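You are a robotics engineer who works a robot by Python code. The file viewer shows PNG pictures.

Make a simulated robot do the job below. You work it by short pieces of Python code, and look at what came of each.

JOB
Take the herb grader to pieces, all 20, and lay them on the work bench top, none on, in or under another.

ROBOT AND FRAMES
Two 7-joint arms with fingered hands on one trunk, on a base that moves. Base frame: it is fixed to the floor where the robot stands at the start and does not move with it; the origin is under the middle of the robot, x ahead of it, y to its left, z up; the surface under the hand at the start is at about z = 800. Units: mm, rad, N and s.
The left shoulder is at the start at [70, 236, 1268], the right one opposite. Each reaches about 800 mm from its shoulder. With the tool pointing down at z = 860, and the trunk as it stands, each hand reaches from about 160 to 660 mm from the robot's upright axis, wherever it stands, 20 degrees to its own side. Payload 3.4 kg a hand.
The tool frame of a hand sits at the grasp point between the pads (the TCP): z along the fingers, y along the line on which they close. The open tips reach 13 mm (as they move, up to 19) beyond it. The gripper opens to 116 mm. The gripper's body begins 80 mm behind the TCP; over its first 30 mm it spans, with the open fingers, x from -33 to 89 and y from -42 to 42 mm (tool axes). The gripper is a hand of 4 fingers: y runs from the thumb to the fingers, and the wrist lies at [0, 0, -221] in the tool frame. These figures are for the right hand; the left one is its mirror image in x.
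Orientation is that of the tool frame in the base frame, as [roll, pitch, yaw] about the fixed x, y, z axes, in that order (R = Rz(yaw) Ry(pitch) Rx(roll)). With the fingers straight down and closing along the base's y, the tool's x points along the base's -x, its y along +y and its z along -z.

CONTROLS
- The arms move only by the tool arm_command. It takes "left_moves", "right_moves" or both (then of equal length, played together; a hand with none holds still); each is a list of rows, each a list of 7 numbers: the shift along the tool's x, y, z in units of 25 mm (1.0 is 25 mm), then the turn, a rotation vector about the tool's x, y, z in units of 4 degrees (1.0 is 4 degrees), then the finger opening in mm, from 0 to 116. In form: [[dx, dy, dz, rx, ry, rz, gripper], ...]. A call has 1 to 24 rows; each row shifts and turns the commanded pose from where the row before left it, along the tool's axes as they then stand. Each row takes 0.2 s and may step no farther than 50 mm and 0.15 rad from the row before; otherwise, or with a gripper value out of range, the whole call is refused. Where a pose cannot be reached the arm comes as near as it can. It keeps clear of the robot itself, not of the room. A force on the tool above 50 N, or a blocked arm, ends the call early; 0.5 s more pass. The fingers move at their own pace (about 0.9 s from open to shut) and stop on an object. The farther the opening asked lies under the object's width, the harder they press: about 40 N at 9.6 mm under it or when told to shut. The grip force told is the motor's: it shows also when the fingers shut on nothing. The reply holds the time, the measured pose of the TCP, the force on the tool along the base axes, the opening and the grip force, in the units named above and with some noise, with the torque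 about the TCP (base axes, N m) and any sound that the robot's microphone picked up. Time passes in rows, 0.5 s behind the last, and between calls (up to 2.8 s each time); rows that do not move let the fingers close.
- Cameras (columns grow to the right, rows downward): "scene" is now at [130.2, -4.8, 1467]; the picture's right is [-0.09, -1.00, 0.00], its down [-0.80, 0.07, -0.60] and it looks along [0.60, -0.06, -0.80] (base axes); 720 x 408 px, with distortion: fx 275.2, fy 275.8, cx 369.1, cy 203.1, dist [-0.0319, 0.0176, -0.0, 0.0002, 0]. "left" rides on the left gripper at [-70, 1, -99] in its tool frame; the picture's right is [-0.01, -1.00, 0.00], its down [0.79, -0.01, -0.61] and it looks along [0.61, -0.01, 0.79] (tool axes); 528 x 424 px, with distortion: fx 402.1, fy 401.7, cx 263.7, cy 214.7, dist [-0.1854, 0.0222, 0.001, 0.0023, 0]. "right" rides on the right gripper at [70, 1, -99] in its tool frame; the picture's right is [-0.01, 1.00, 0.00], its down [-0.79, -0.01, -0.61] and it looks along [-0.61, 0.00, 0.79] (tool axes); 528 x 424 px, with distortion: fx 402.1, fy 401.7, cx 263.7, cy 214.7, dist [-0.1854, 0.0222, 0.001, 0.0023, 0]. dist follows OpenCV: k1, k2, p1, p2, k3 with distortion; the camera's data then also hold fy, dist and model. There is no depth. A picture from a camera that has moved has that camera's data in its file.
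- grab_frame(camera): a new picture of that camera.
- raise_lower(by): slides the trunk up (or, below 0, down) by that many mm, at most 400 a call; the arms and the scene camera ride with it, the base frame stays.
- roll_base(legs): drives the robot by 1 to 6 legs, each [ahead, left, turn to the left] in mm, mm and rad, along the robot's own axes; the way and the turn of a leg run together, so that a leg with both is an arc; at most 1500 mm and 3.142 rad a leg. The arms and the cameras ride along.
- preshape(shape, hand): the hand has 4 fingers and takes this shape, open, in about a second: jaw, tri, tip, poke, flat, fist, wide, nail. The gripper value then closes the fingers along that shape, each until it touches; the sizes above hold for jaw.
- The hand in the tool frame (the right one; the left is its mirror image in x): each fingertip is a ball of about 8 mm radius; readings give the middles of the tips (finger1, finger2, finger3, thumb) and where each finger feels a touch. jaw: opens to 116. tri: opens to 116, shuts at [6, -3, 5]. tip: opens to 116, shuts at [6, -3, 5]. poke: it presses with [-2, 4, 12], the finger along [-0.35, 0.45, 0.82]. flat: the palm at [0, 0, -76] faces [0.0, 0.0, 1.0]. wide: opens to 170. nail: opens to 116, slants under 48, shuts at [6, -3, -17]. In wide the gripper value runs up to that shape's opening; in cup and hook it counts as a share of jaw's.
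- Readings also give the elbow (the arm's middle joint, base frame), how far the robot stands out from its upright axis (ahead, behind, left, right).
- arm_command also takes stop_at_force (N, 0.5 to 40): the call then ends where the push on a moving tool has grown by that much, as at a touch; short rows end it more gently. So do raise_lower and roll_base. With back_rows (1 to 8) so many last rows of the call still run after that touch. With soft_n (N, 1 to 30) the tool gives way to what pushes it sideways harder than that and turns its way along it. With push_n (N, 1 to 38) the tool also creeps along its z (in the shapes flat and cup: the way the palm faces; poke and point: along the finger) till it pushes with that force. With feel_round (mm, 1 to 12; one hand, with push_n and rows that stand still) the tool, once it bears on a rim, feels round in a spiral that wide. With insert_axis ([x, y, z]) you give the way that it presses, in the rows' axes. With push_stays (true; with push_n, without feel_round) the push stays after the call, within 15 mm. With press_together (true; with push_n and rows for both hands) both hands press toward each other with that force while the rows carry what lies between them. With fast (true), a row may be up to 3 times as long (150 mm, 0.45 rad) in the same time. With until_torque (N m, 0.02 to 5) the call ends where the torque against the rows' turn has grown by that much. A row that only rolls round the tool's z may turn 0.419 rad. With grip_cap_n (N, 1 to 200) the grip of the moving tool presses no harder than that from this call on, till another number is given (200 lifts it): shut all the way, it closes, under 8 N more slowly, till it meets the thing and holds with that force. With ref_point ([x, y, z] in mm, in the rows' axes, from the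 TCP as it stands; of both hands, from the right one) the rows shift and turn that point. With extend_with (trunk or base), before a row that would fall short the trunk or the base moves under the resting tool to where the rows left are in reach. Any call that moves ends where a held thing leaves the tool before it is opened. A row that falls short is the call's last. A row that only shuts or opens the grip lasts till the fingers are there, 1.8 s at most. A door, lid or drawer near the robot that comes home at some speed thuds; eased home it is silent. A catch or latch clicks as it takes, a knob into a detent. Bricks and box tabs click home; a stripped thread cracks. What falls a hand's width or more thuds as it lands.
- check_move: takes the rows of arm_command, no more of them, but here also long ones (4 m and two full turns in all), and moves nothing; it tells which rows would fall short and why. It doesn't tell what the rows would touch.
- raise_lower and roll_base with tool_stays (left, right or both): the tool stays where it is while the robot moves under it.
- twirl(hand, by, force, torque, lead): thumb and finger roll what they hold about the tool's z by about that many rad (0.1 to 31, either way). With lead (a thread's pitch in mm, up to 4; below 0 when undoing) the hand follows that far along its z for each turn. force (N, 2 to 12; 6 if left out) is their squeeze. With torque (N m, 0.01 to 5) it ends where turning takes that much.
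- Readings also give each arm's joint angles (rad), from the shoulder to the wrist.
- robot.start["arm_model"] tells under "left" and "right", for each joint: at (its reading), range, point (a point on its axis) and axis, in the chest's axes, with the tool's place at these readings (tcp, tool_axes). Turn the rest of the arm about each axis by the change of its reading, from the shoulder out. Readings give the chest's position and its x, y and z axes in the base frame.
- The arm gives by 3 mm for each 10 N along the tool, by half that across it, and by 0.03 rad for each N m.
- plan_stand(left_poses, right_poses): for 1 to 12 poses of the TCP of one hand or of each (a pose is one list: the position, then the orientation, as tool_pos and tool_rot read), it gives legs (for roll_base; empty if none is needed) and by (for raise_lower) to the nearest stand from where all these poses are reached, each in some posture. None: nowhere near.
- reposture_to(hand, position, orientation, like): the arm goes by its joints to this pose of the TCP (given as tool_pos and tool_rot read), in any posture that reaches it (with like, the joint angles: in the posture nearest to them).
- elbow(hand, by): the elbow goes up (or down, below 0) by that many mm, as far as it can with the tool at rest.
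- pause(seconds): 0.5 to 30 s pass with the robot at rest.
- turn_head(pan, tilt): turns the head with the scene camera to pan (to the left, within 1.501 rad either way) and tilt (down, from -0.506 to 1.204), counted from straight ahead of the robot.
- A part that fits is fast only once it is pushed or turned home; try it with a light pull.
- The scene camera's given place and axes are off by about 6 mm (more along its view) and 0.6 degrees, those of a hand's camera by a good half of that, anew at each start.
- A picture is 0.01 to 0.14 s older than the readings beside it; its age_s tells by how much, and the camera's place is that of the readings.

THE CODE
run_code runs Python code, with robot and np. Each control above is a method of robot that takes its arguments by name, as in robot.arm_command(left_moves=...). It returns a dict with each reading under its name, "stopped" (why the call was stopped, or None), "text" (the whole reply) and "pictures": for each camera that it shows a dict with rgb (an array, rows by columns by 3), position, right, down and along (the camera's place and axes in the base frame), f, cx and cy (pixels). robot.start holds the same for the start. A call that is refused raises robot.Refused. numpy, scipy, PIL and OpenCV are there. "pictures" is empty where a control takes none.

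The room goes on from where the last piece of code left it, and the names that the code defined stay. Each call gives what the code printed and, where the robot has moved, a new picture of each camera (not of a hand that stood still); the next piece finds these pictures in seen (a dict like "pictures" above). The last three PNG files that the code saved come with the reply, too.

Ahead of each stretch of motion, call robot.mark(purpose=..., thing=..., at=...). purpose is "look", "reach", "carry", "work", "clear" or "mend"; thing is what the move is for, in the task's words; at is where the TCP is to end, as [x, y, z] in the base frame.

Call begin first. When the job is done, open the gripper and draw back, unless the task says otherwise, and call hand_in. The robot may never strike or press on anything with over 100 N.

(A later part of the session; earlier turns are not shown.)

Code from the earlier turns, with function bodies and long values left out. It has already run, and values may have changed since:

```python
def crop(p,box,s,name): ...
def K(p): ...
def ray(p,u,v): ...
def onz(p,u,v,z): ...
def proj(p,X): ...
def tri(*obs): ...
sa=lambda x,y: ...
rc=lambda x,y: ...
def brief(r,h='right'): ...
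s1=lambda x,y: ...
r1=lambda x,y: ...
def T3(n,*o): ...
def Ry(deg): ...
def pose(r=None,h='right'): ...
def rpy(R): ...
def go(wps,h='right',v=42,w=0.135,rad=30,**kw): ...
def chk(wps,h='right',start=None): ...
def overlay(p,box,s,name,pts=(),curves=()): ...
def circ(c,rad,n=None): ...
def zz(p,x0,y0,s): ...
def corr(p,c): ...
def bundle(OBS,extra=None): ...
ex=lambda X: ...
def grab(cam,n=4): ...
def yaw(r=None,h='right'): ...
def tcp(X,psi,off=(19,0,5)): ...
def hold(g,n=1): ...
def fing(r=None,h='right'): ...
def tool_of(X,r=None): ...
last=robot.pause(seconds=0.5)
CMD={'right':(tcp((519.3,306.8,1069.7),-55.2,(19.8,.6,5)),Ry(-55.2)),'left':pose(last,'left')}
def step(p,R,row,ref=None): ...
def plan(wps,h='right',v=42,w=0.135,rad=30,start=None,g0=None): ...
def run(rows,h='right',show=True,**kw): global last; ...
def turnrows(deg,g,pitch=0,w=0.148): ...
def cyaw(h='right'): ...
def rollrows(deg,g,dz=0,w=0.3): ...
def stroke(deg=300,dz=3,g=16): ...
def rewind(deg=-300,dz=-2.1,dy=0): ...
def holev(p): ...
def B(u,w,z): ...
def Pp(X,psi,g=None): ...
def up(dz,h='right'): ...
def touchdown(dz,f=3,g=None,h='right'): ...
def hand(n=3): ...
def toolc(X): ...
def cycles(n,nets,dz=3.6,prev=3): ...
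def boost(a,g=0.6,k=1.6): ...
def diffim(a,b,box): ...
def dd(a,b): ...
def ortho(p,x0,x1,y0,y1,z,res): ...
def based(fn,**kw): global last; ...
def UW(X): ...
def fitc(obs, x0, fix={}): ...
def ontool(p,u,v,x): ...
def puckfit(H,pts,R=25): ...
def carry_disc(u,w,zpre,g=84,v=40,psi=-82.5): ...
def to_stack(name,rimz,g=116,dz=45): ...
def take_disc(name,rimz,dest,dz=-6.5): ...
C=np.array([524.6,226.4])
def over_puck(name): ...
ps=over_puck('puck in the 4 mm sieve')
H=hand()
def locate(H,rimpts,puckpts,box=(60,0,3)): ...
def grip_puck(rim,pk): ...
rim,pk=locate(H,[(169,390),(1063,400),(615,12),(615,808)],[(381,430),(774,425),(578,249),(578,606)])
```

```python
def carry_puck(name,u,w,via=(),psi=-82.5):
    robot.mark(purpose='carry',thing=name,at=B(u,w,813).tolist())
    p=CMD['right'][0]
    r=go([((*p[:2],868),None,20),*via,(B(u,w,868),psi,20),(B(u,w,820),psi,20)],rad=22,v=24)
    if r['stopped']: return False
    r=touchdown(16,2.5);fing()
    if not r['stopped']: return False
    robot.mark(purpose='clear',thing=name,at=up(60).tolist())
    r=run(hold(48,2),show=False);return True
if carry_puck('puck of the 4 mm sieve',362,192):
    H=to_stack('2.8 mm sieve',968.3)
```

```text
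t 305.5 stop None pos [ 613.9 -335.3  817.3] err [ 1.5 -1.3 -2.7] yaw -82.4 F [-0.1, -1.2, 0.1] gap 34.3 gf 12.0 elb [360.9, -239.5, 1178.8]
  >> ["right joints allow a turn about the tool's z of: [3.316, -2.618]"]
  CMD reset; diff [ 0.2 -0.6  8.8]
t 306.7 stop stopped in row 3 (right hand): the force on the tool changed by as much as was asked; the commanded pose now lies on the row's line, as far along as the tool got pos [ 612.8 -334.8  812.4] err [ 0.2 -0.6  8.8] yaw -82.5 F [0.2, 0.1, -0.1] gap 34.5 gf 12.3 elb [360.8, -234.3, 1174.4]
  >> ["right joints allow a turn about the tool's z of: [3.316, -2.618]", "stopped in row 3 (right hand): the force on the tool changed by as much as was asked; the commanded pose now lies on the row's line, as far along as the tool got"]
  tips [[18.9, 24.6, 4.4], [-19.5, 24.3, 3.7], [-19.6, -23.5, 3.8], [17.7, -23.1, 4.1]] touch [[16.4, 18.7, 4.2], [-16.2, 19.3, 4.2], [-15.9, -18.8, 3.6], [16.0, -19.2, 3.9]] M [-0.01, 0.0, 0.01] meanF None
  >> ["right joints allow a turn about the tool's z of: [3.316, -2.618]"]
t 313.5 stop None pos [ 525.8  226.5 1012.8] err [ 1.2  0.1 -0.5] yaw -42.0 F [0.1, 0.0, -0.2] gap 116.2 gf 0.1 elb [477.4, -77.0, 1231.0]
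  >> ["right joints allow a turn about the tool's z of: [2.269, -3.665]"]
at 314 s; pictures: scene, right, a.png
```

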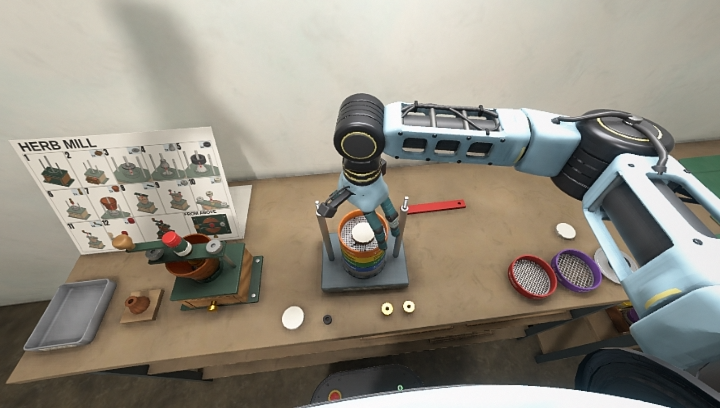

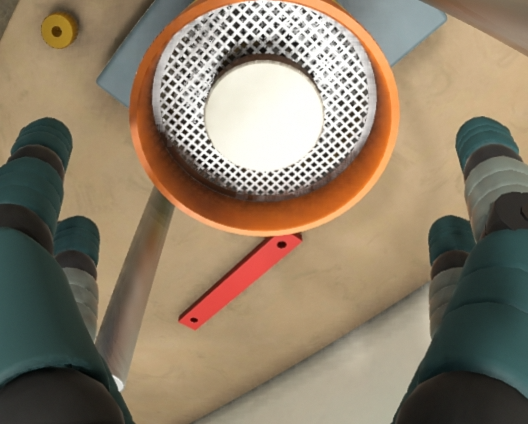

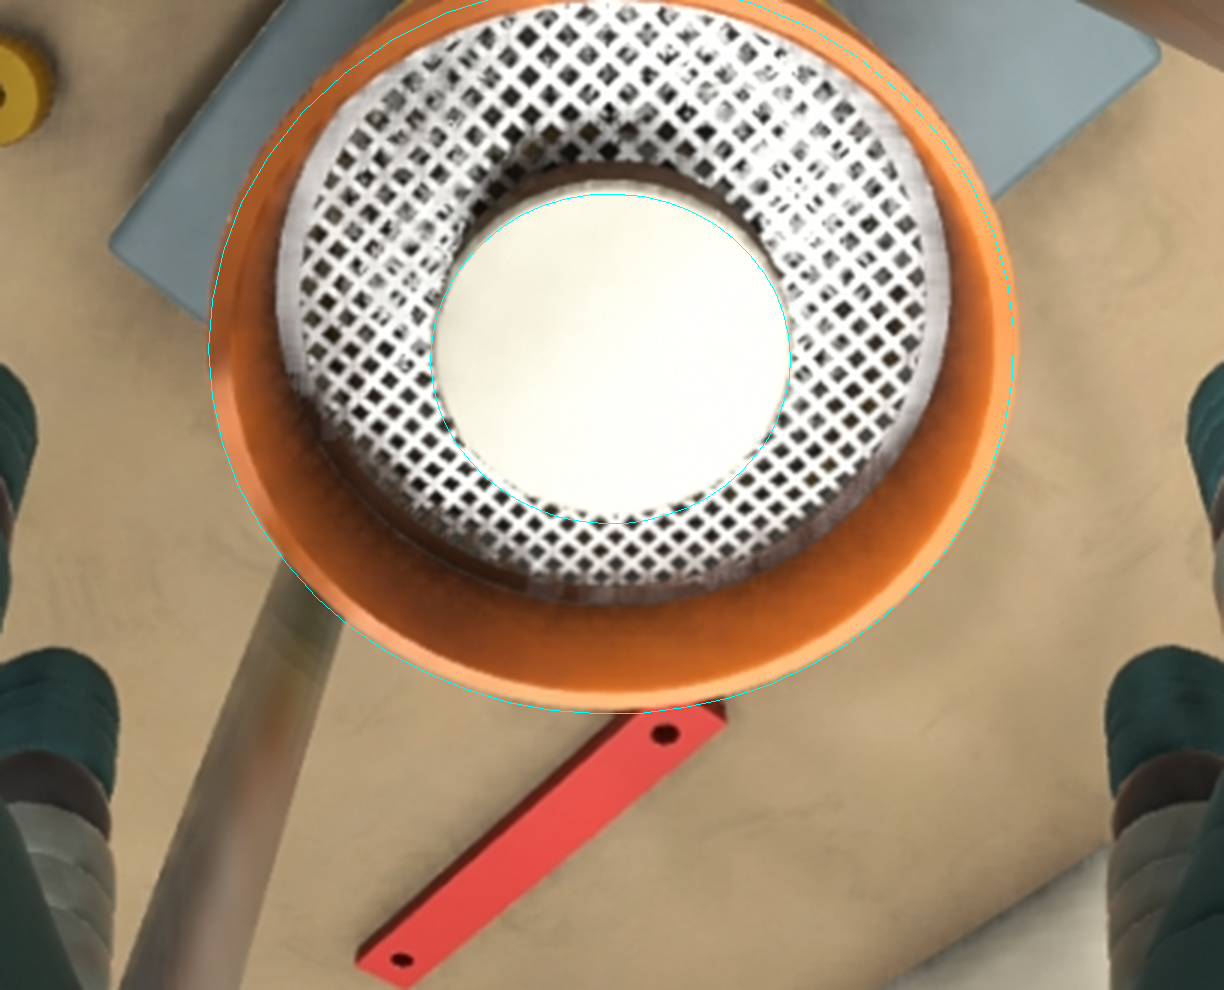

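```python
def gofit(wps,vmin=24,rad=65,**kw):
    for v in np.arange(vmin,49,1.):
        rows=plan(wps,v=v,rad=rad)
        if len(rows)<=24:break
    return run(rows,**kw)
def carry_disc(u,w,zpre,g=84,psi=-82.5,zt=22):
    wps=[((*C,1140),-42,g)]+([(B(-10,150,1135),-58,g)] if u>60 else [])+[(B(u,w,1135 if u<=60 else 990),psi if u>60 else -70,g)]+([(B(u,w,1000),psi,g)] if u<=60 else [])+[(B(u,w,zpre),psi,g)]
    r=gofit(wps)
    if r['stopped']: return False
    r=touchdown(zt,3);fing();return bool(r['stopped'])
def over_puck(name):
    p=CMD['right'][0].copy();R=CMD['right'][1]
    robot.mark(purpose='reach',thing=name,at=[*p[:2],822])
    rows=hold(112,2)+[[0,0,-.5,0,0,0,112],[0,0,-.55,0,0,0,112],[0,0,-.25,0,0,0,88],[0,0,-.04,0,0,0,64],[0,0,0.04,0,0,0,43]]
    r=run(rows)
    H=hand();overlay(H,(60,0,468,350),3,'a.png',[],[circ((*p[:2],831.5),53),circ((*p[:2],820.2),25)]);return H
C=np.array([523.9,227.2])
if take_disc('2.8 mm sieve',968.3,B(83,78,825)):
    if carry_disc(83,78,836): H=over_puck('puck in the 2.8 mm sieve')
```

```text
t 314.8 stop None pos [525.1 225.9 962.7] err [ 1.2 -1.3  0.9] yaw -42.0 F [-0.7, -0.2, -0.3] gap 116.2 gf 0.1 elb [471.0, -74.0, 1209.2]
  >> ["right joints allow a turn about the tool's z of: [2.618, -3.665]"]
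t 316.4 stop None pos [525.  226.  963.1] err [ 0.9 -1.   1.2] yaw -42.0 F [0.8, -0.1, 1.5] gap 100.3 gf 15.6 elb [471.0, -74.0, 1209.2]
  >> ["right joints allow a turn about the tool's z of: [2.618, -3.665]"]
  tips [[18.7, 54.5, 5.6], [-18.9, 54.1, 6.1], [-19.2, -54.1, 5.9], [19.1, -54.4, 5.7]] touch [[15.5, 49.9, 0.3], [-15.5, 48.1, -0.8], [-15.9, -48.7, -0.7], [15.8, -48.9, -0.5]] M [0.05, -0.02, 0.0] meanF [0.34, 0.06, 0.5]
t 317.8 stop None pos [525.3 228.1 976.8] err [1.1 1.2 0.7] yaw -42.0 F [-0.9, 0.8, -0.4] gap 100.3 gf 16.2 elb [470.4, -74.8, 1213.0]
  >> ["right joints allow a turn about the tool's z of: [2.618, -3.665]"]
t 324.0 stop None pos [462.8 -72.2 835.1] err [-0.3 -0.  -0.9] yaw -82.4 F [-0.3, 0.7, -1.3] gap 100.5 gf 15.4 elb [307.3, -277.4, 1222.5]
  >> ["right joints allow a turn about the tool's z of: [2.094, -3.84]"]
  CMD reset; diff [ 1.2  0.5 10.7]
t 325.6 stop stopped in row 5 (right hand): the force on the tool changed by as much as was asked; the commanded pose now lies on the row's line, as far along as the tool got pos [464.3 -71.7 824.6] err [ 1.2  0.5 10.7] yaw -82.4 F [0.6, 0.1, 0.2] gap 100.5 gf 15.7 elb [314.5, -273.2, 1218.9]
  >> ["right joints allow a turn about the tool's z of: [2.094, -4.014]", "stopped in row 5 (right hand): the force on the tool changed by as much as was asked; the commanded pose now lies on the row's line, as far along as the tool got"]
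  tips [[18.7, 54.5, 5.6], [-18.9, 54.1, 6.1], [-19.2, -54.1, 5.9], [20.0, -53.3, 5.1]] touch [[15.6, 49.4, 0.4], [-16.0, 49.0, -1.1], [-15.5, -48.8, 0.0], [15.1, -49.8, -0.1]] M [0.05, 0.04, -0.02] meanF None
t 328.2 stop None pos [462.3 -72.1 856.5] err [-2.  -0.2 -0.6] yaw -82.4 F [0.3, -0.1, -0.6] gap 47.4 gf 4.2 elb [301.5, -282.5, 1232.1]
  >> ["right joints allow a turn about the tool's z of: [2.094, -3.84]"]
at 328 s; pictures: scene, right, a.png
```

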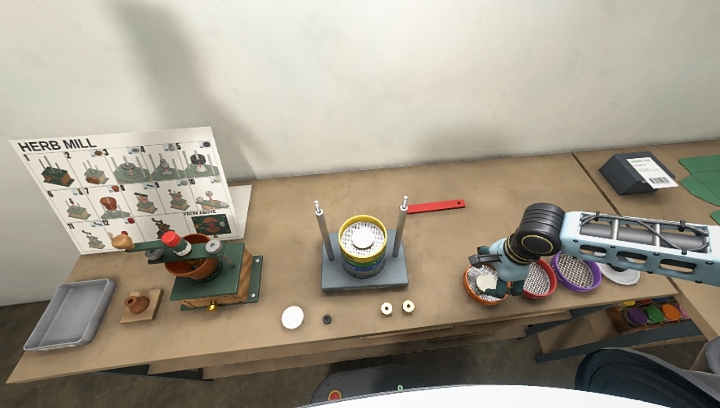

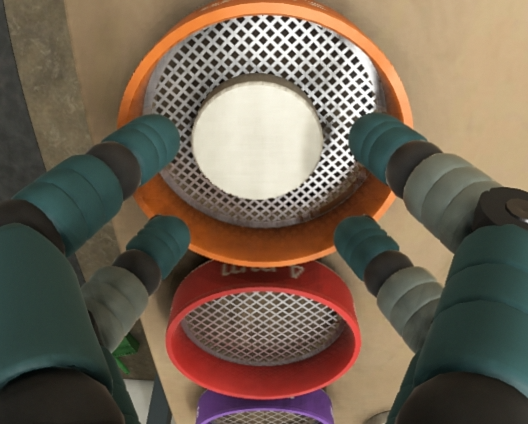

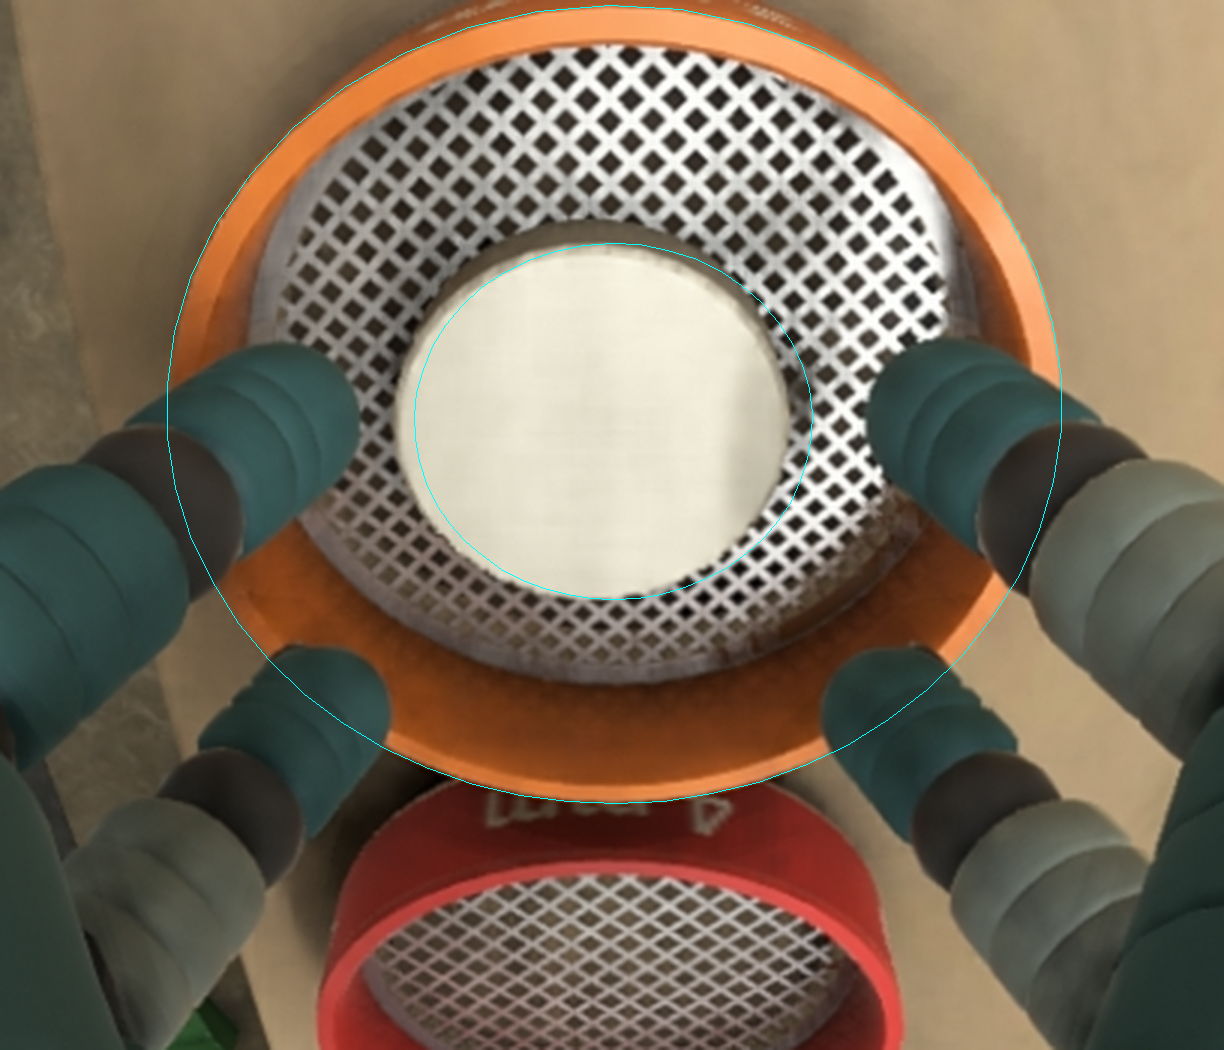

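```python
rim,pk=locate(H,[(166,390),(1060,400),(613,7),(613,800)],[(397,420),(790,420),(594,243),(594,600)])
def good(r):
    t=r.get('right_touch');return bool(t) and all(t) and all(1.5<x[2]<6.5 and 22<np.hypot(x[0],x[1])<28 for x in t)
r=grip_puck(rim,pk)
if good(r) and carry_puck('puck of the 2.8 mm sieve',296,192):
    H=to_stack('2 mm sieve',942)
```

```text
rim [464.1 -71.8 830.8  53. ] 0.2 puck [461.8 -72.4 819.5  25. ] 0.2 off [-2.3 -0.6]
t 329.6 stop None pos [462.7 -72.2 831. ] err [0.3 0.1 1.2] yaw -82.4 F [0.2, 0.1, -0.4] gap 42.4 gf 0.1 elb [310.9, -278.4, 1223.4]
  >> ["right joints allow a turn about the tool's z of: [2.094, -3.84]"]
t 331.6 stop None pos [463.7 -72.  825. ] err [ 0.1 -0.1  0.7] yaw -82.4 F [0.0, -0.3, 0.3] gap 38.7 gf 0.0 elb [313.0, -276.7, 1220.2]
  >> ["right joints allow a turn about the tool's z of: [2.094, -4.014]"]
  CMD reset; diff [-1.   1.2 -1. ]
  >> ["right joints allow a turn about the tool's z of: [2.094, -4.014]"]
  CMD reset; diff [ 0.3 -0.4 -0.5]
t 334.6 stop None pos [463.  -71.1 822.9] err [ 0.3 -0.4 -0.5] yaw -82.4 F [-0.7, -0.9, 4.0] gap 32.8 gf 12.0 elb [311.5, -272.7, 1216.0]
  >> ["right joints allow a turn about the tool's z of: [2.094, -4.014]"]
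  tips [[18.8, 24.5, 4.0], [-19.1, 24.3, 4.1], [-19.7, -22.5, 3.9], [19.3, -22.9, 4.0]] touch [[15.8, 19.1, 4.0], [-15.8, 20.0, 6.4], [-15.3, -19.8, 6.0], [16.3, -19.0, 3.7]] M [-0.08, -0.02, -0.02] meanF [-0.18, -0.38, 2.78]
t 338.4 stop None pos [ 604.  -269.6  817.8] err [ 0.2 -1.1 -2.2] yaw -82.9 F [-0.4, -0.5, 0.4] gap 32.5 gf 11.9 elb [344.1, -255.2, 1207.4]
  >> ["right joints allow a turn about the tool's z of: [2.967, -2.793]"]
  CMD reset; diff [ 0.1 -1.2  9.2]
t 339.6 stop stopped in row 3 (right hand): the force on the tool changed by as much as was asked; the commanded pose now lies on the row's line, as far along as the tool got pos [ 604.  -269.9  812.9] err [ 0.1 -1.2  9.2] yaw -82.9 F [0.0, 0.0, 0.9] gap 33.3 gf 12.6 elb [347.2, -252.3, 1203.8]
  >> ["right joints allow a turn about the tool's z of: [2.967, -2.793]", "stopped in row 3 (right hand): the force on the tool changed by as much as was asked; the commanded pose now lies on the row's line, as far along as the tool got"]
  tips [[19.4, 23.3, 3.5], [-19.0, 22.8, 4.0], [-19.7, -22.5, 3.9], [19.3, -22.9, 4.0]] touch [[16.7, 18.9, 3.7], [-15.7, 19.0, 2.9], [-15.8, -19.1, 3.8], [16.9, -18.1, 4.0]] M [0.0, 0.0, 0.01] meanF None
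  >> ["right joints allow a turn about the tool's z of: [2.967, -2.793]"]
t 346.4 stop None pos [522.6 227.8 988.1] err [-1.3  0.6  1.1] yaw -42.0 F [0.3, -0.6, 0.1] gap 116.0 gf 0.0 elb [472.8, -73.7, 1223.1]
  >> ["right joints allow a turn about the tool's z of: [2.443, -3.665]"]
at 346 s; pictures: scene, right, b.png, a.png
```

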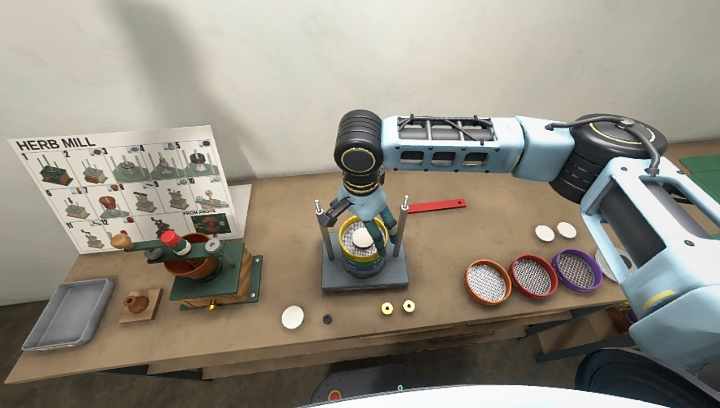

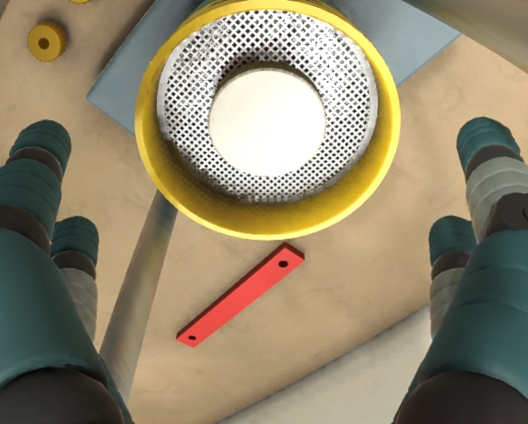

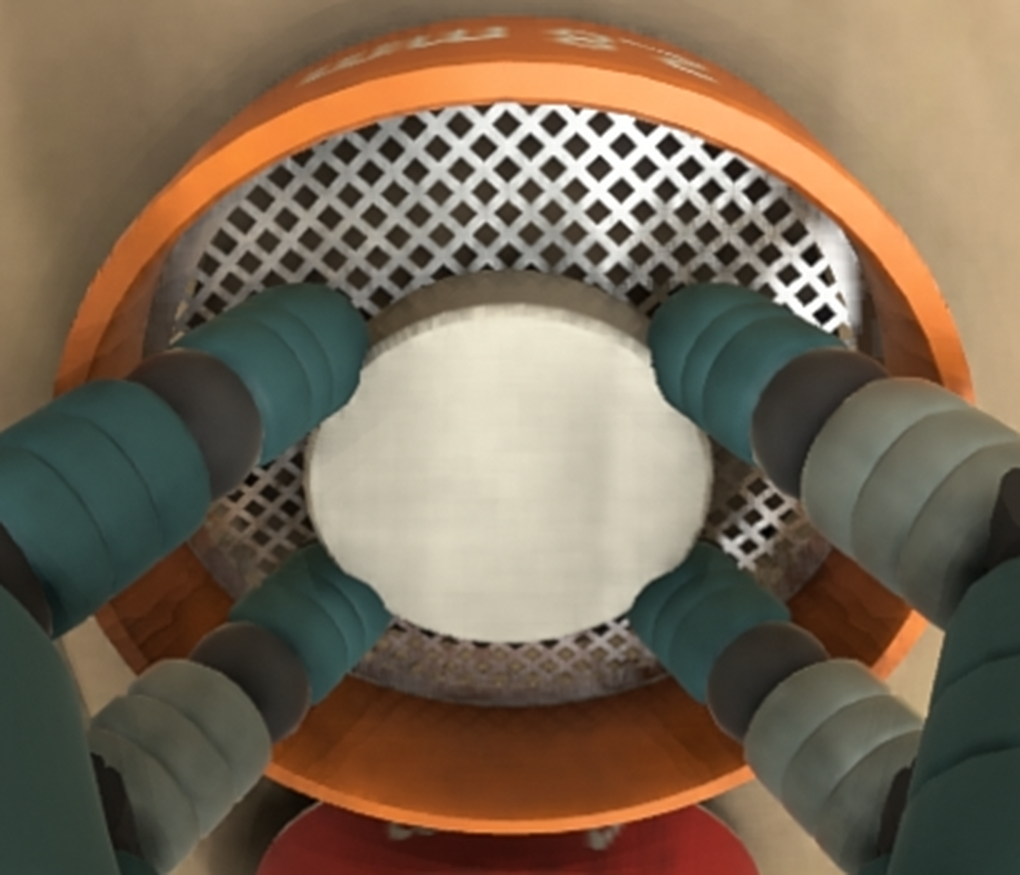

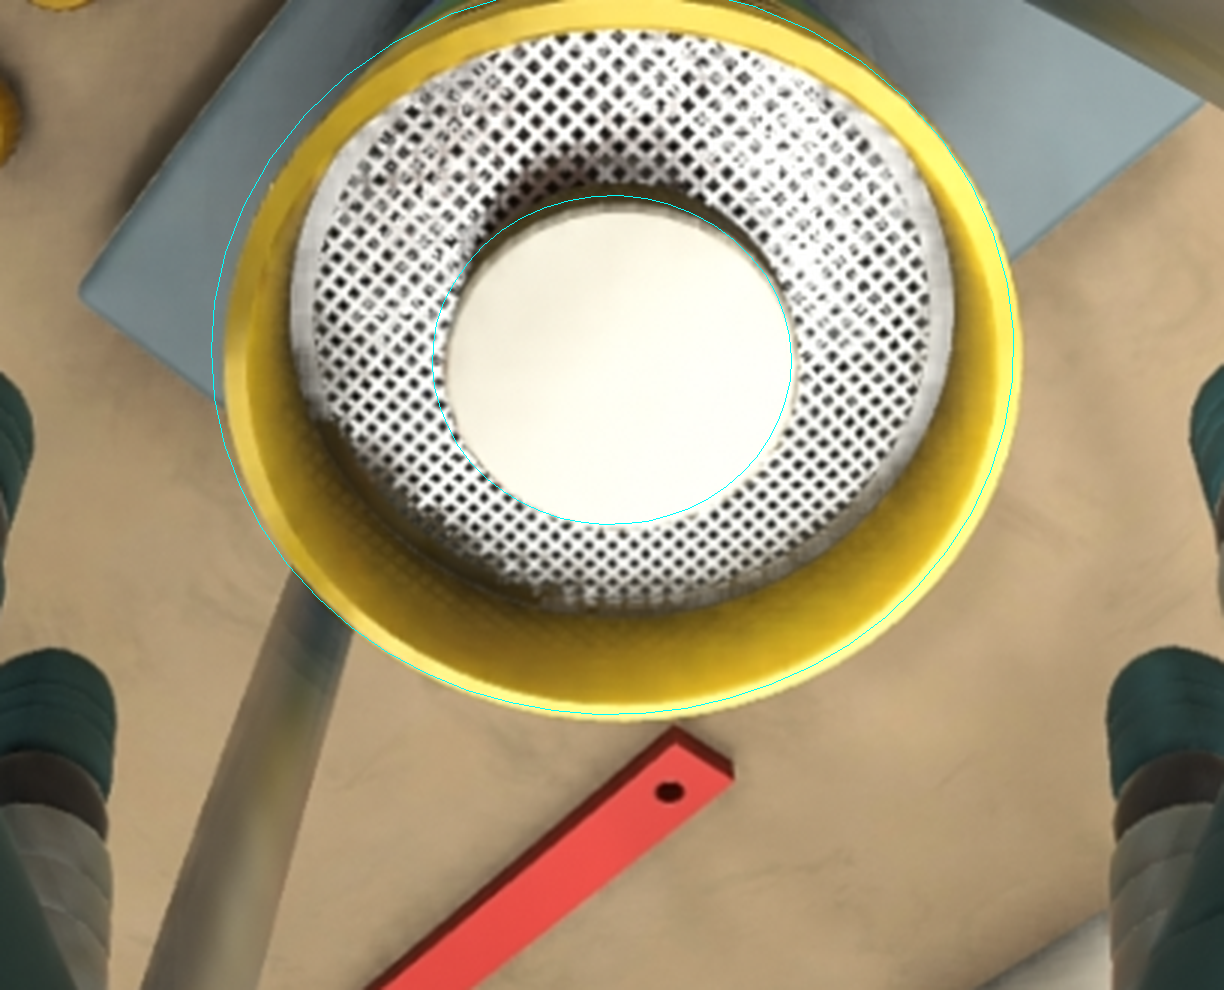

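```python
chk([(B(202,212,1000),-82.5),(B(202,212,824),-82.5),(B(283,268,868),-82.5),(B(283,268,812),-82.5),(B(218,305,812),-82.5),(B(155,312,812),-82.5)],start=CMD['right'])
C=np.array([525.2,227.2])
if take_disc('2 mm sieve',941.5,B(202,212,825)):
    if carry_disc(202,212,836): H=over_puck('puck in the 2 mm sieve')
```

```text
every row is in reach
right fingertips at the last pose, as now bent (base frame): [[767.0, -85.0, 807.0], [772.0, -123.0, 807.0], [641.0, -141.0, 807.0], [636.0, -104.0, 807.0]]
t 347.6 stop None pos [522.3 227.8 936.3] err [-2.9  0.6  1.3] yaw -41.9 F [-0.7, -0.1, -0.7] gap 116.0 gf 0.1 elb [470.6, -72.7, 1198.6]
  >> ["right joints allow a turn about the tool's z of: [2.793, -3.665]"]
t 349.1 stop None pos [522.5 227.7 936.6] err [-2.3  0.4  1.4] yaw -41.9 F [0.3, 0.5, -0.3] gap 96.8 gf 16.3 elb [470.6, -72.7, 1198.6]
  >> ["right joints allow a turn about the tool's z of: [2.793, -3.665]"]
  tips [[18.5, 53.7, 6.0], [-19.0, 54.2, 6.8], [-18.6, -54.0, 5.6], [19.4, -53.3, 4.8]] touch [[16.0, 49.2, -0.2], [-16.2, 49.5, -1.7], [-15.8, -50.9, 0.4], [16.5, -49.2, -0.5]] M [0.02, -0.03, 0.02] meanF [0.15, 0.22, -0.16]
t 350.3 stop None pos [522.7 226.5 949.4] err [-1.7 -0.9 -0. ] yaw -42.0 F [-0.3, -0.1, -1.1] gap 96.6 gf 15.4 elb [472.6, -72.8, 1207.5]
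  >> ["right joints allow a turn about the tool's z of: [2.618, -3.665]"]
t 356.5 stop None pos [ 611.9 -172.6  835. ] err [ 0.4  0.1 -1. ] yaw -82.4 F [0.4, 0.1, -0.9] gap 96.9 gf 16.0 elb [354.0, -249.5, 1203.3]
  >> ["right joints allow a turn about the tool's z of: [2.618, -3.142]"]
  CMD reset; diff [ 0.3  1.2 10.6]
t 358.1 stop stopped in row 5 (right hand): the force on the tool changed by as much as was asked; the commanded pose now lies on the row's line, as far along as the tool got pos [ 611.8 -171.5  824.5] err [ 0.3  1.2 10.6] yaw -82.3 F [-0.8, -1.1, 0.2] gap 97.1 gf 15.9 elb [355.8, -245.7, 1200.4]
  >> ["right joints allow a turn about the tool's z of: [2.618, -3.142]", "stopped in row 5 (right hand): the force on the tool changed by as much as was asked; the commanded pose now lies on the row's line, as far along as the tool got"]
  tips [[18.5, 53.7, 6.0], [-19.0, 54.2, 6.8], [-18.6, -54.0, 5.6], [17.7, -52.6, 6.2]] touch [[15.9, 50.0, 0.9], [-16.1, 50.7, -1.6], [-15.8, -49.4, 0.1], [15.7, -49.2, 0.5]] M [-0.06, 0.0, 0.05] meanF None
t 360.7 stop None pos [ 612.9 -171.3  857.5] err [1.  0.3 0.5] yaw -82.4 F [-0.1, -1.1, -0.3] gap 52.3 gf 0.2 elb [348.3, -254.1, 1212.9]
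  >> ["right joints allow a turn about the tool's z of: [2.618, -3.142]"]
at 361 s; pictures: scene, right, a.png
```

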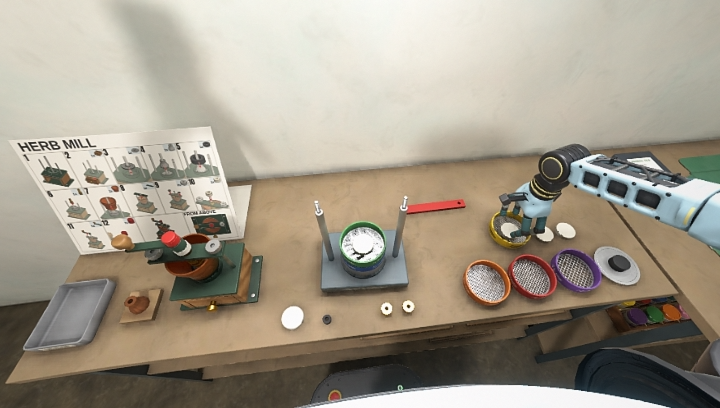

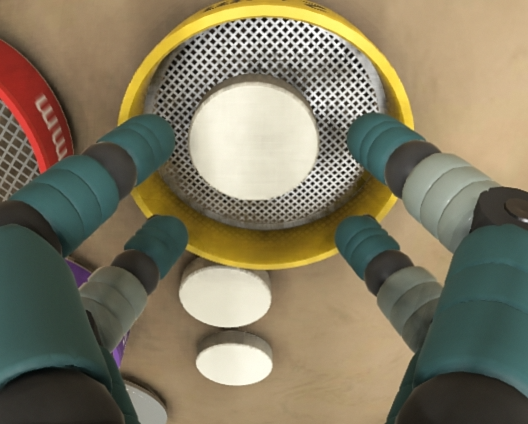

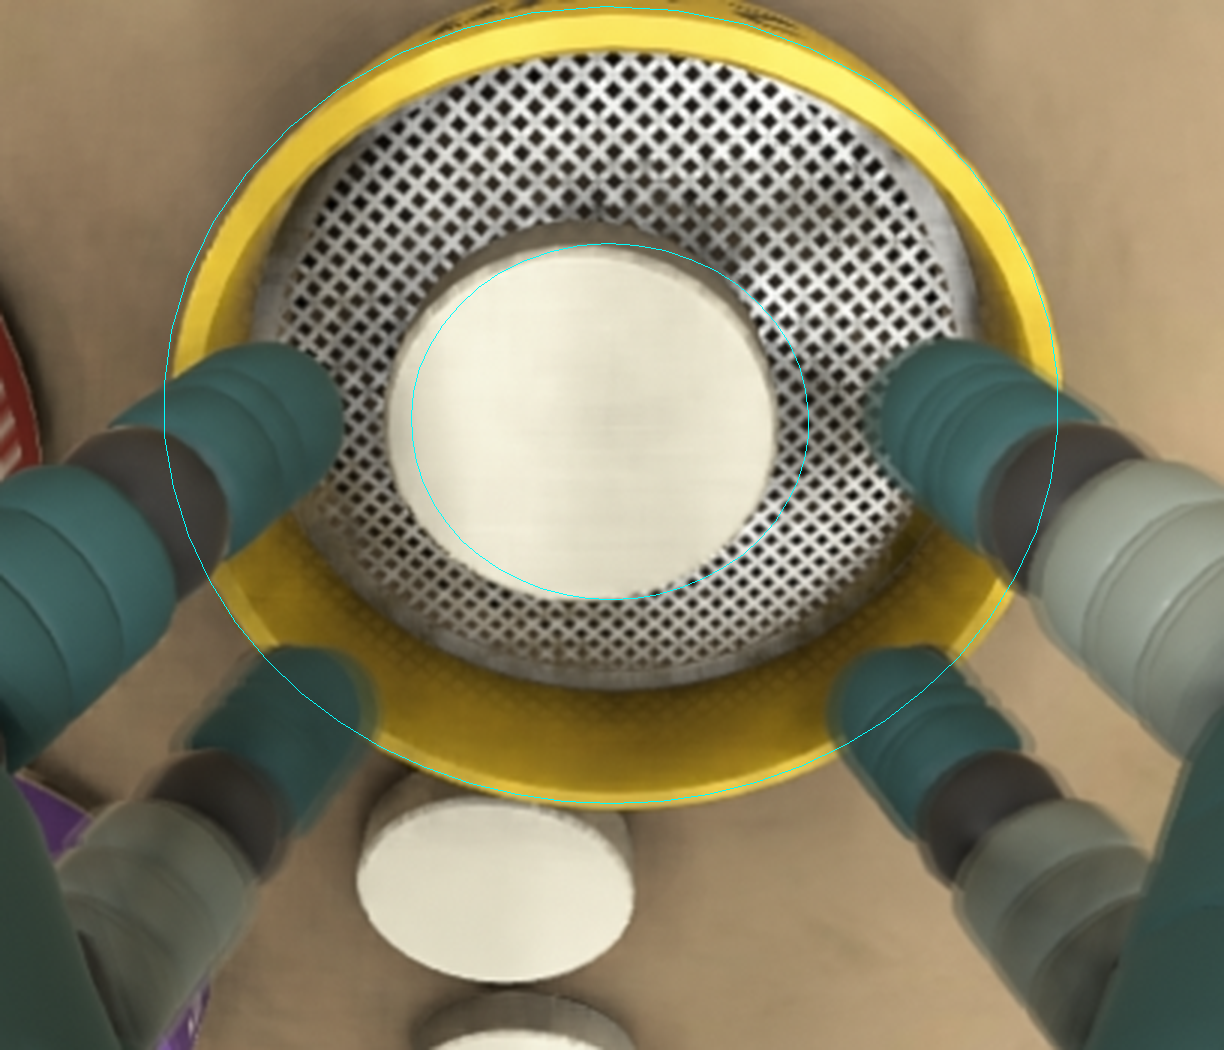

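```python
rim,pk=locate(H,[(171,385),(1062,395),(616,14),(616,809)],[(386,422),(778,420),(582,245),(582,602)])
r=grip_puck(rim,pk)
if good(r) and carry_puck('puck of the 2 mm sieve',287,270):
    H=to_stack('1.4 mm sieve',915.3)
```

```text
rim [ 612.5 -172.2  831.8   53. ] 0.1 puck [ 608.2 -172.2  820.5   25. ] 0.4 off [-4.2  0.1]
t 362.3 stop None pos [ 610.5 -173.9  829.2] err [ 1.2 -1.7 -1.6] yaw -82.4 F [0.3, 0.4, 0.0] gap 42.4 gf 0.1 elb [353.8, -250.2, 1202.4]
  >> ["right joints allow a turn about the tool's z of: [2.618, -3.142]"]
t 364.0 stop None pos [ 611.4 -172.5  826.2] err [-0.3 -0.3  0.9] yaw -82.3 F [0.2, 0.0, 0.6] gap 38.5 gf 0.1 elb [356.7, -246.4, 1198.5]
  >> ["right joints allow a turn about the tool's z of: [2.618, -3.142]"]
  CMD reset; diff [ 0.1  0.3 -1.9]
  >> ["right joints allow a turn about the tool's z of: [2.793, -3.142]"]
  CMD reset; diff [-0.2  0.5 -1.2]
t 367.4 stop None pos [ 611.5 -171.5  822.3] err [-0.2  0.5 -1.2] yaw -82.4 F [0.8, -0.5, 2.6] gap 33.6 gf 12.1 elb [357.1, -245.0, 1197.6]
  >> ["right joints allow a turn about the tool's z of: [2.793, -3.142]"]
  tips [[18.6, 24.4, 4.0], [-18.5, 23.8, 4.1], [-19.1, -22.9, 4.2], [19.0, -23.1, 3.8]] touch [[16.4, 20.4, 3.0], [-16.2, 19.9, 5.4], [-16.0, -18.7, 4.7], [15.7, -19.6, 4.0]] M [-0.02, -0.09, -0.01] meanF [0.46, -0.33, 2.52]
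t 369.9 stop None pos [ 679.3 -251.6  819.9] err [-0.7 -2.1 -0.1] yaw -82.3 F [0.2, -0.4, 0.5] gap 33.4 gf 11.9 elb [408.7, -182.6, 1169.2]
  >> ["right joints allow a turn about the tool's z of: [3.142, -2.618]"]
  CMD reset; diff [-0.1 -1.8 10.5]
t 371.1 stop stopped in row 4 (right hand): the force on the tool changed by as much as was asked; the commanded pose now lies on the row's line, as far along as the tool got pos [ 679.8 -251.6  814.5] err [-0.1 -1.8 10.5] yaw -82.3 F [0.8, 0.3, 0.5] gap 33.4 gf 12.3 elb [412.8, -173.1, 1165.6]
  >> ["right joints allow a turn about the tool's z of: [3.316, -2.618]", "stopped in row 4 (right hand): the force on the tool changed by as much as was asked; the commanded pose now lies on the row's line, as far along as the tool got"]
  tips [[18.6, 24.4, 4.0], [-18.5, 22.8, 3.8], [-19.1, -22.9, 4.2], [19.0, -23.1, 3.8]] touch [[15.0, 18.2, 4.5], [-16.1, 18.7, 4.3], [-16.0, -19.9, 4.0], [15.4, -19.2, 4.7]] M [-0.02, -0.01, -0.02] meanF None
  >> ["right joints allow a turn about the tool's z of: [3.316, -2.618]"]
t 378.0 stop None pos [525.  228.3 956.9] err [-0.2  1.1 -3.4] yaw -42.3 F [0.7, 0.1, -1.0] gap 116.0 gf 0.1 elb [469.2, -68.9, 1206.6]
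  >> ["right joints allow a turn about the tool's z of: [2.618, -3.665]"]
at 378 s; pictures: scene, right, b.png, a.png
```

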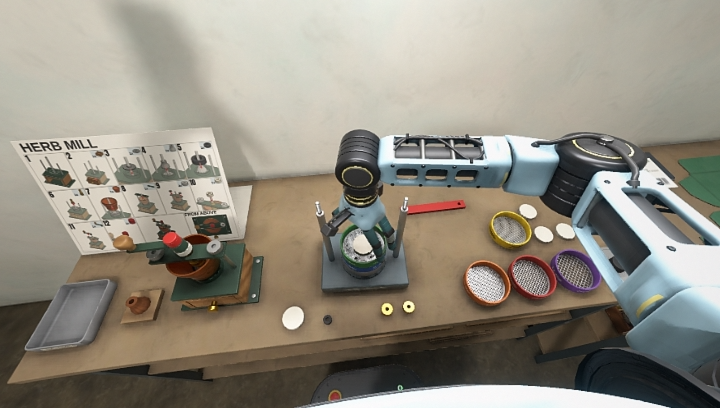

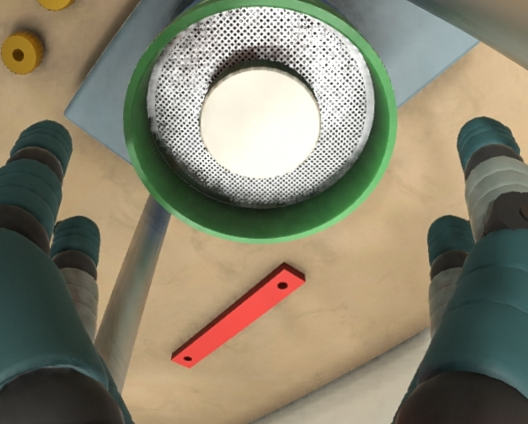

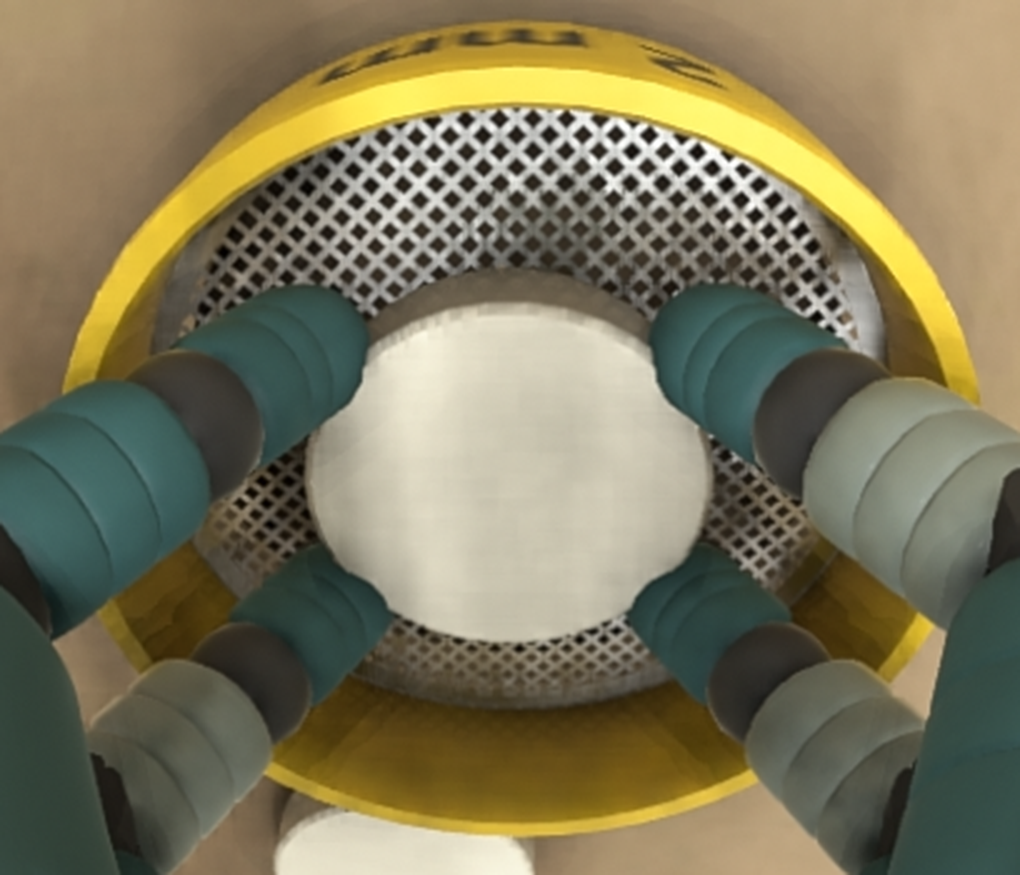

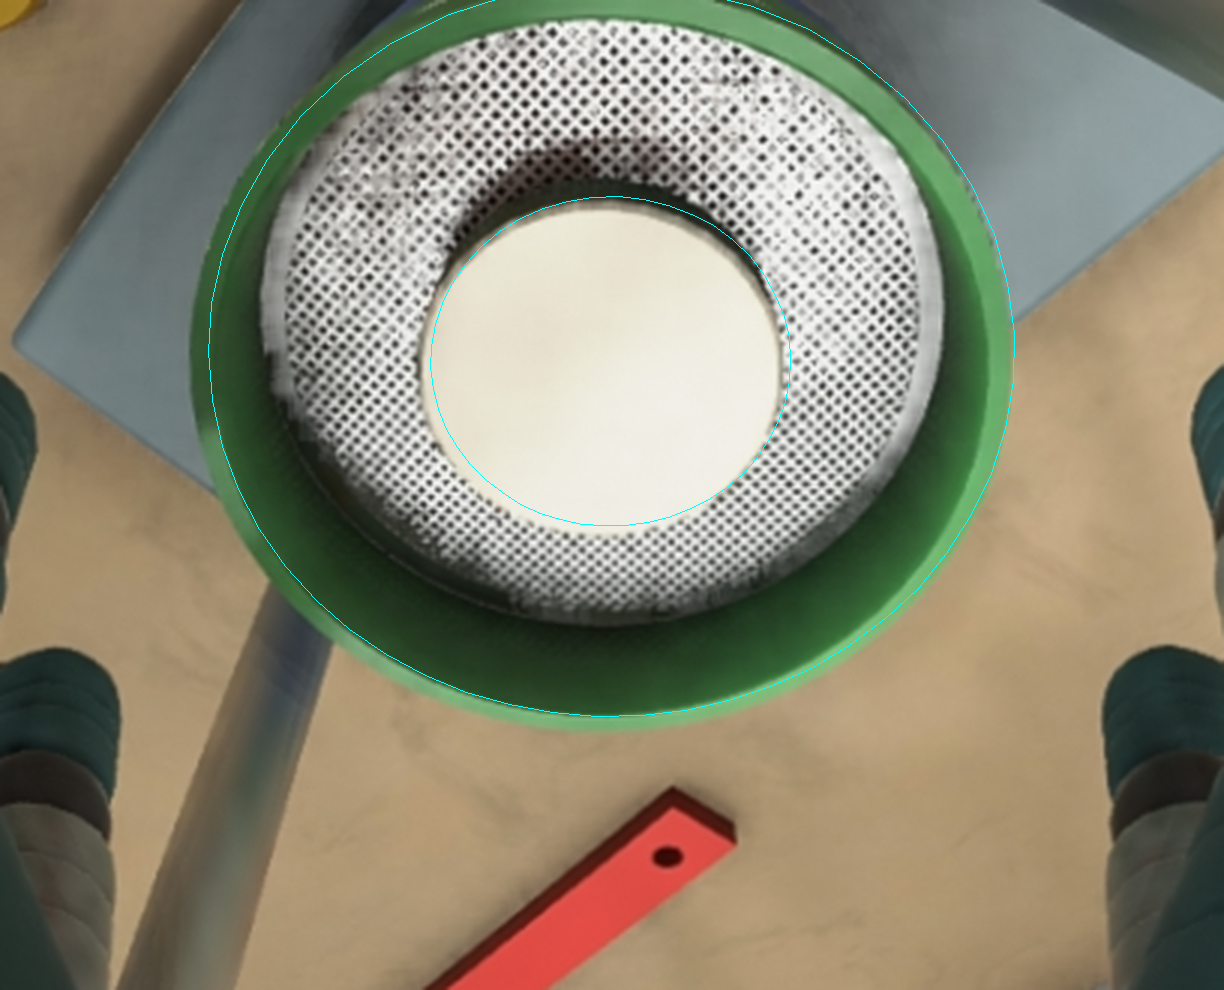

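```python
C=np.array([524.6,226.2])
if take_disc('1.4 mm sieve',917.5,B(86,212,825)):
    if carry_disc(86,212,836): H=over_puck('puck in the 1.4 mm sieve')
```

```text
t 379.3 stop None pos [525.2 227.  908.7] err [ 0.6  0.8 -2.3] yaw -42.3 F [0.3, 0.9, -0.3] gap 116.0 gf 0.1 elb [465.9, -66.6, 1180.9]
  >> ["right joints allow a turn about the tool's z of: [2.967, -3.665]"]
t 380.9 stop None pos [525.  227.2 908.7] err [ 0.3  0.9 -2. ] yaw -42.3 F [0.5, -0.3, 0.3] gap 96.1 gf 16.4 elb [464.9, -69.5, 1178.6]
  >> ["right joints allow a turn about the tool's z of: [2.967, -3.665]"]
  tips [[18.7, 54.5, 5.8], [-19.3, 53.2, 5.6], [-19.3, -54.2, 6.0], [19.2, -52.9, 4.8]] touch [[15.2, 50.0, -1.7], [-16.0, 49.6, -1.8], [-16.0, -49.9, -1.5], [15.9, -49.0, -0.5]] M [-0.01, -0.01, 0.02] meanF [-0.16, 0.05, 0.01]
t 382.2 stop None pos [524.7 228.6 923.4] err [-0.   2.1 -1. ] yaw -42.3 F [0.1, -0.3, -0.9] gap 96.1 gf 15.7 elb [464.7, -71.5, 1186.2]
  >> ["right joints allow a turn about the tool's z of: [2.443, -3.665]"]
t 388.4 stop None pos [597.9 -57.5 834.9] err [ 1.5  0.2 -1.1] yaw -82.4 F [-0.5, 0.0, -1.6] gap 95.9 gf 15.7 elb [377.3, -228.1, 1182.9]
  >> ["right joints allow a turn about the tool's z of: [2.443, -3.665]"]
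  CMD reset; diff [0.3 2.3 8.9]
t 390.0 stop stopped in row 5 (right hand): the force on the tool changed by as much as was asked; the commanded pose now lies on the row's line, as far along as the tool got pos [596.9 -55.4 822.7] err [0.3 2.3 8.9] yaw -82.4 F [0.0, -0.3, 0.0] gap 95.8 gf 15.9 elb [378.8, -224.7, 1182.2]
  >> ["right joints allow a turn about the tool's z of: [2.443, -3.665]", "stopped in row 5 (right hand): the force on the tool changed by as much as was asked; the commanded pose now lies on the row's line, as far along as the tool got"]
  tips [[18.7, 54.5, 5.8], [-19.3, 53.2, 5.6], [-19.3, -54.2, 6.0], [19.2, -52.9, 4.8]] touch [[15.6, 49.6, -0.7], [-17.3, 50.1, -0.8], [-16.1, -48.9, 0.4], [15.5, -48.7, 0.2]] M [0.0, 0.05, 0.01] meanF None
t 392.6 stop None pos [597.2 -57.6 855.7] err [ 0.3 -2.2  0.5] yaw -82.4 F [-0.7, -0.6, -0.8] gap 52.6 gf 0.1 elb [373.3, -232.6, 1193.4]
  >> ["right joints allow a turn about the tool's z of: [2.443, -3.665]"]
at 393 s; pictures: scene, right, a.png
```

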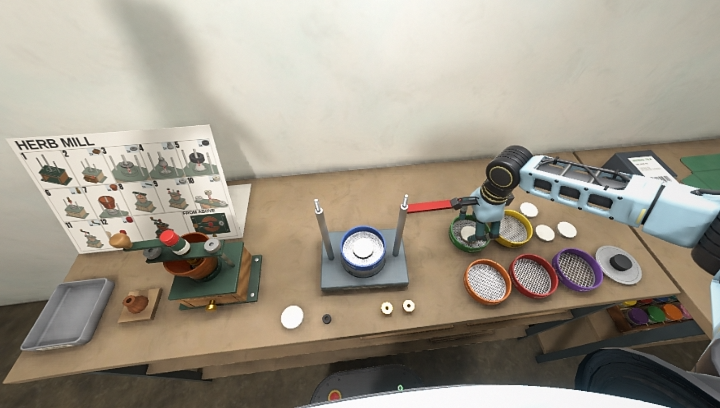

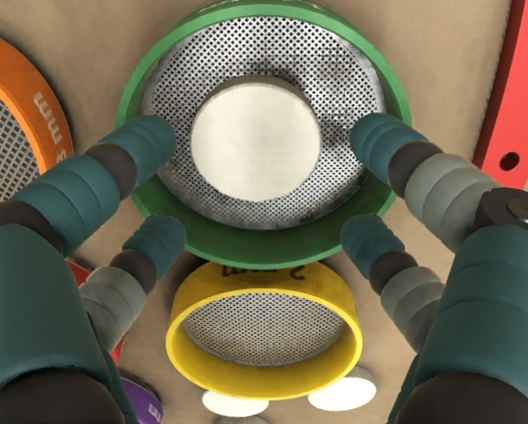

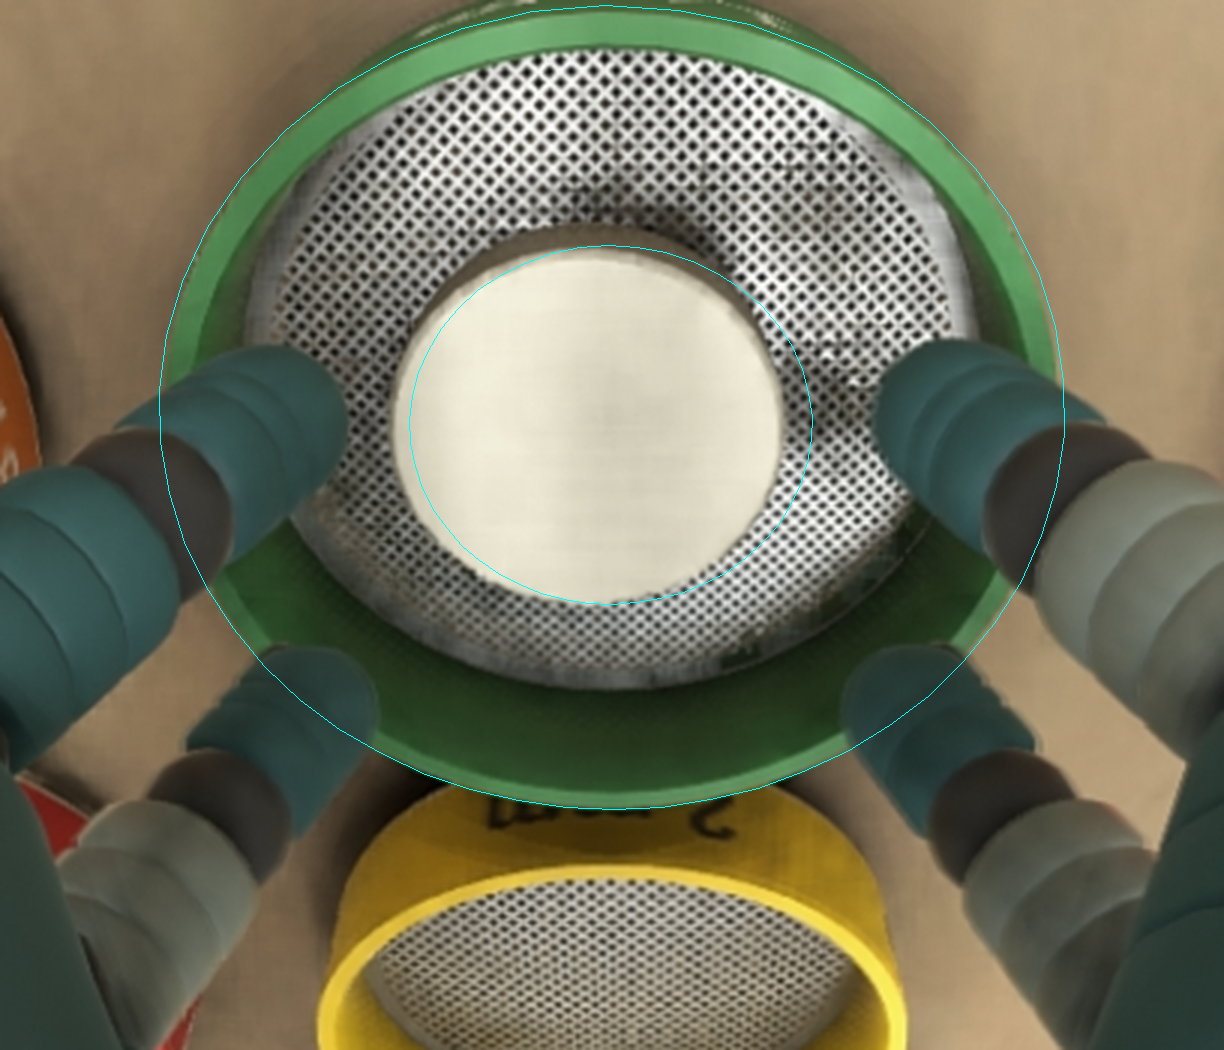

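```python
rim,pk=locate(H,[(164,385),(1057,395),(610,12),(610,806)],[(391,424),(783,424),(587,247),(587,604)])
for q in [(222,324),(218,318),(155,325)]:
    chk([(B(*q,868),-82.5),(B(*q,811),-82.5)],start=CMD['right'])
print(last['trunk travel left (down, up)'])
```

```text
rim [596.7 -56.3 829.9  53. ] 0.0 puck [593.9 -56.7 818.6  25. ] 0.3 off [-2.8 -0.4]
right hand would fall short: row 2 (row 2: the arm is stretched; short by 17.0 mm and 0.0 rad; the last pose is in reach with the trunk moved by -50.0 mm; with extend_with the robot looks for a place from which the rows are in reach)
right fingertips at the last pose, as now bent (base frame): [[755.0, -156.0, 806.0], [760.0, -194.0, 806.0], [695.0, -202.0, 806.0], [691.0, -165.0, 806.0]]
every row is in reach
right fingertips at the last pose, as now bent (base frame): [[749.0, -153.0, 806.0], [754.0, -190.0, 806.0], [688.0, -199.0, 806.0], [684.0, -162.0, 806.0]]
every row is in reach
right fingertips at the last pose, as now bent (base frame): [[747.0, -89.0, 806.0], [752.0, -127.0, 806.0], [687.0, -136.0, 806.0], [683.0, -99.0, 806.0]]
[-775.0, 165.0]
at 393 s; pictures: scene
```

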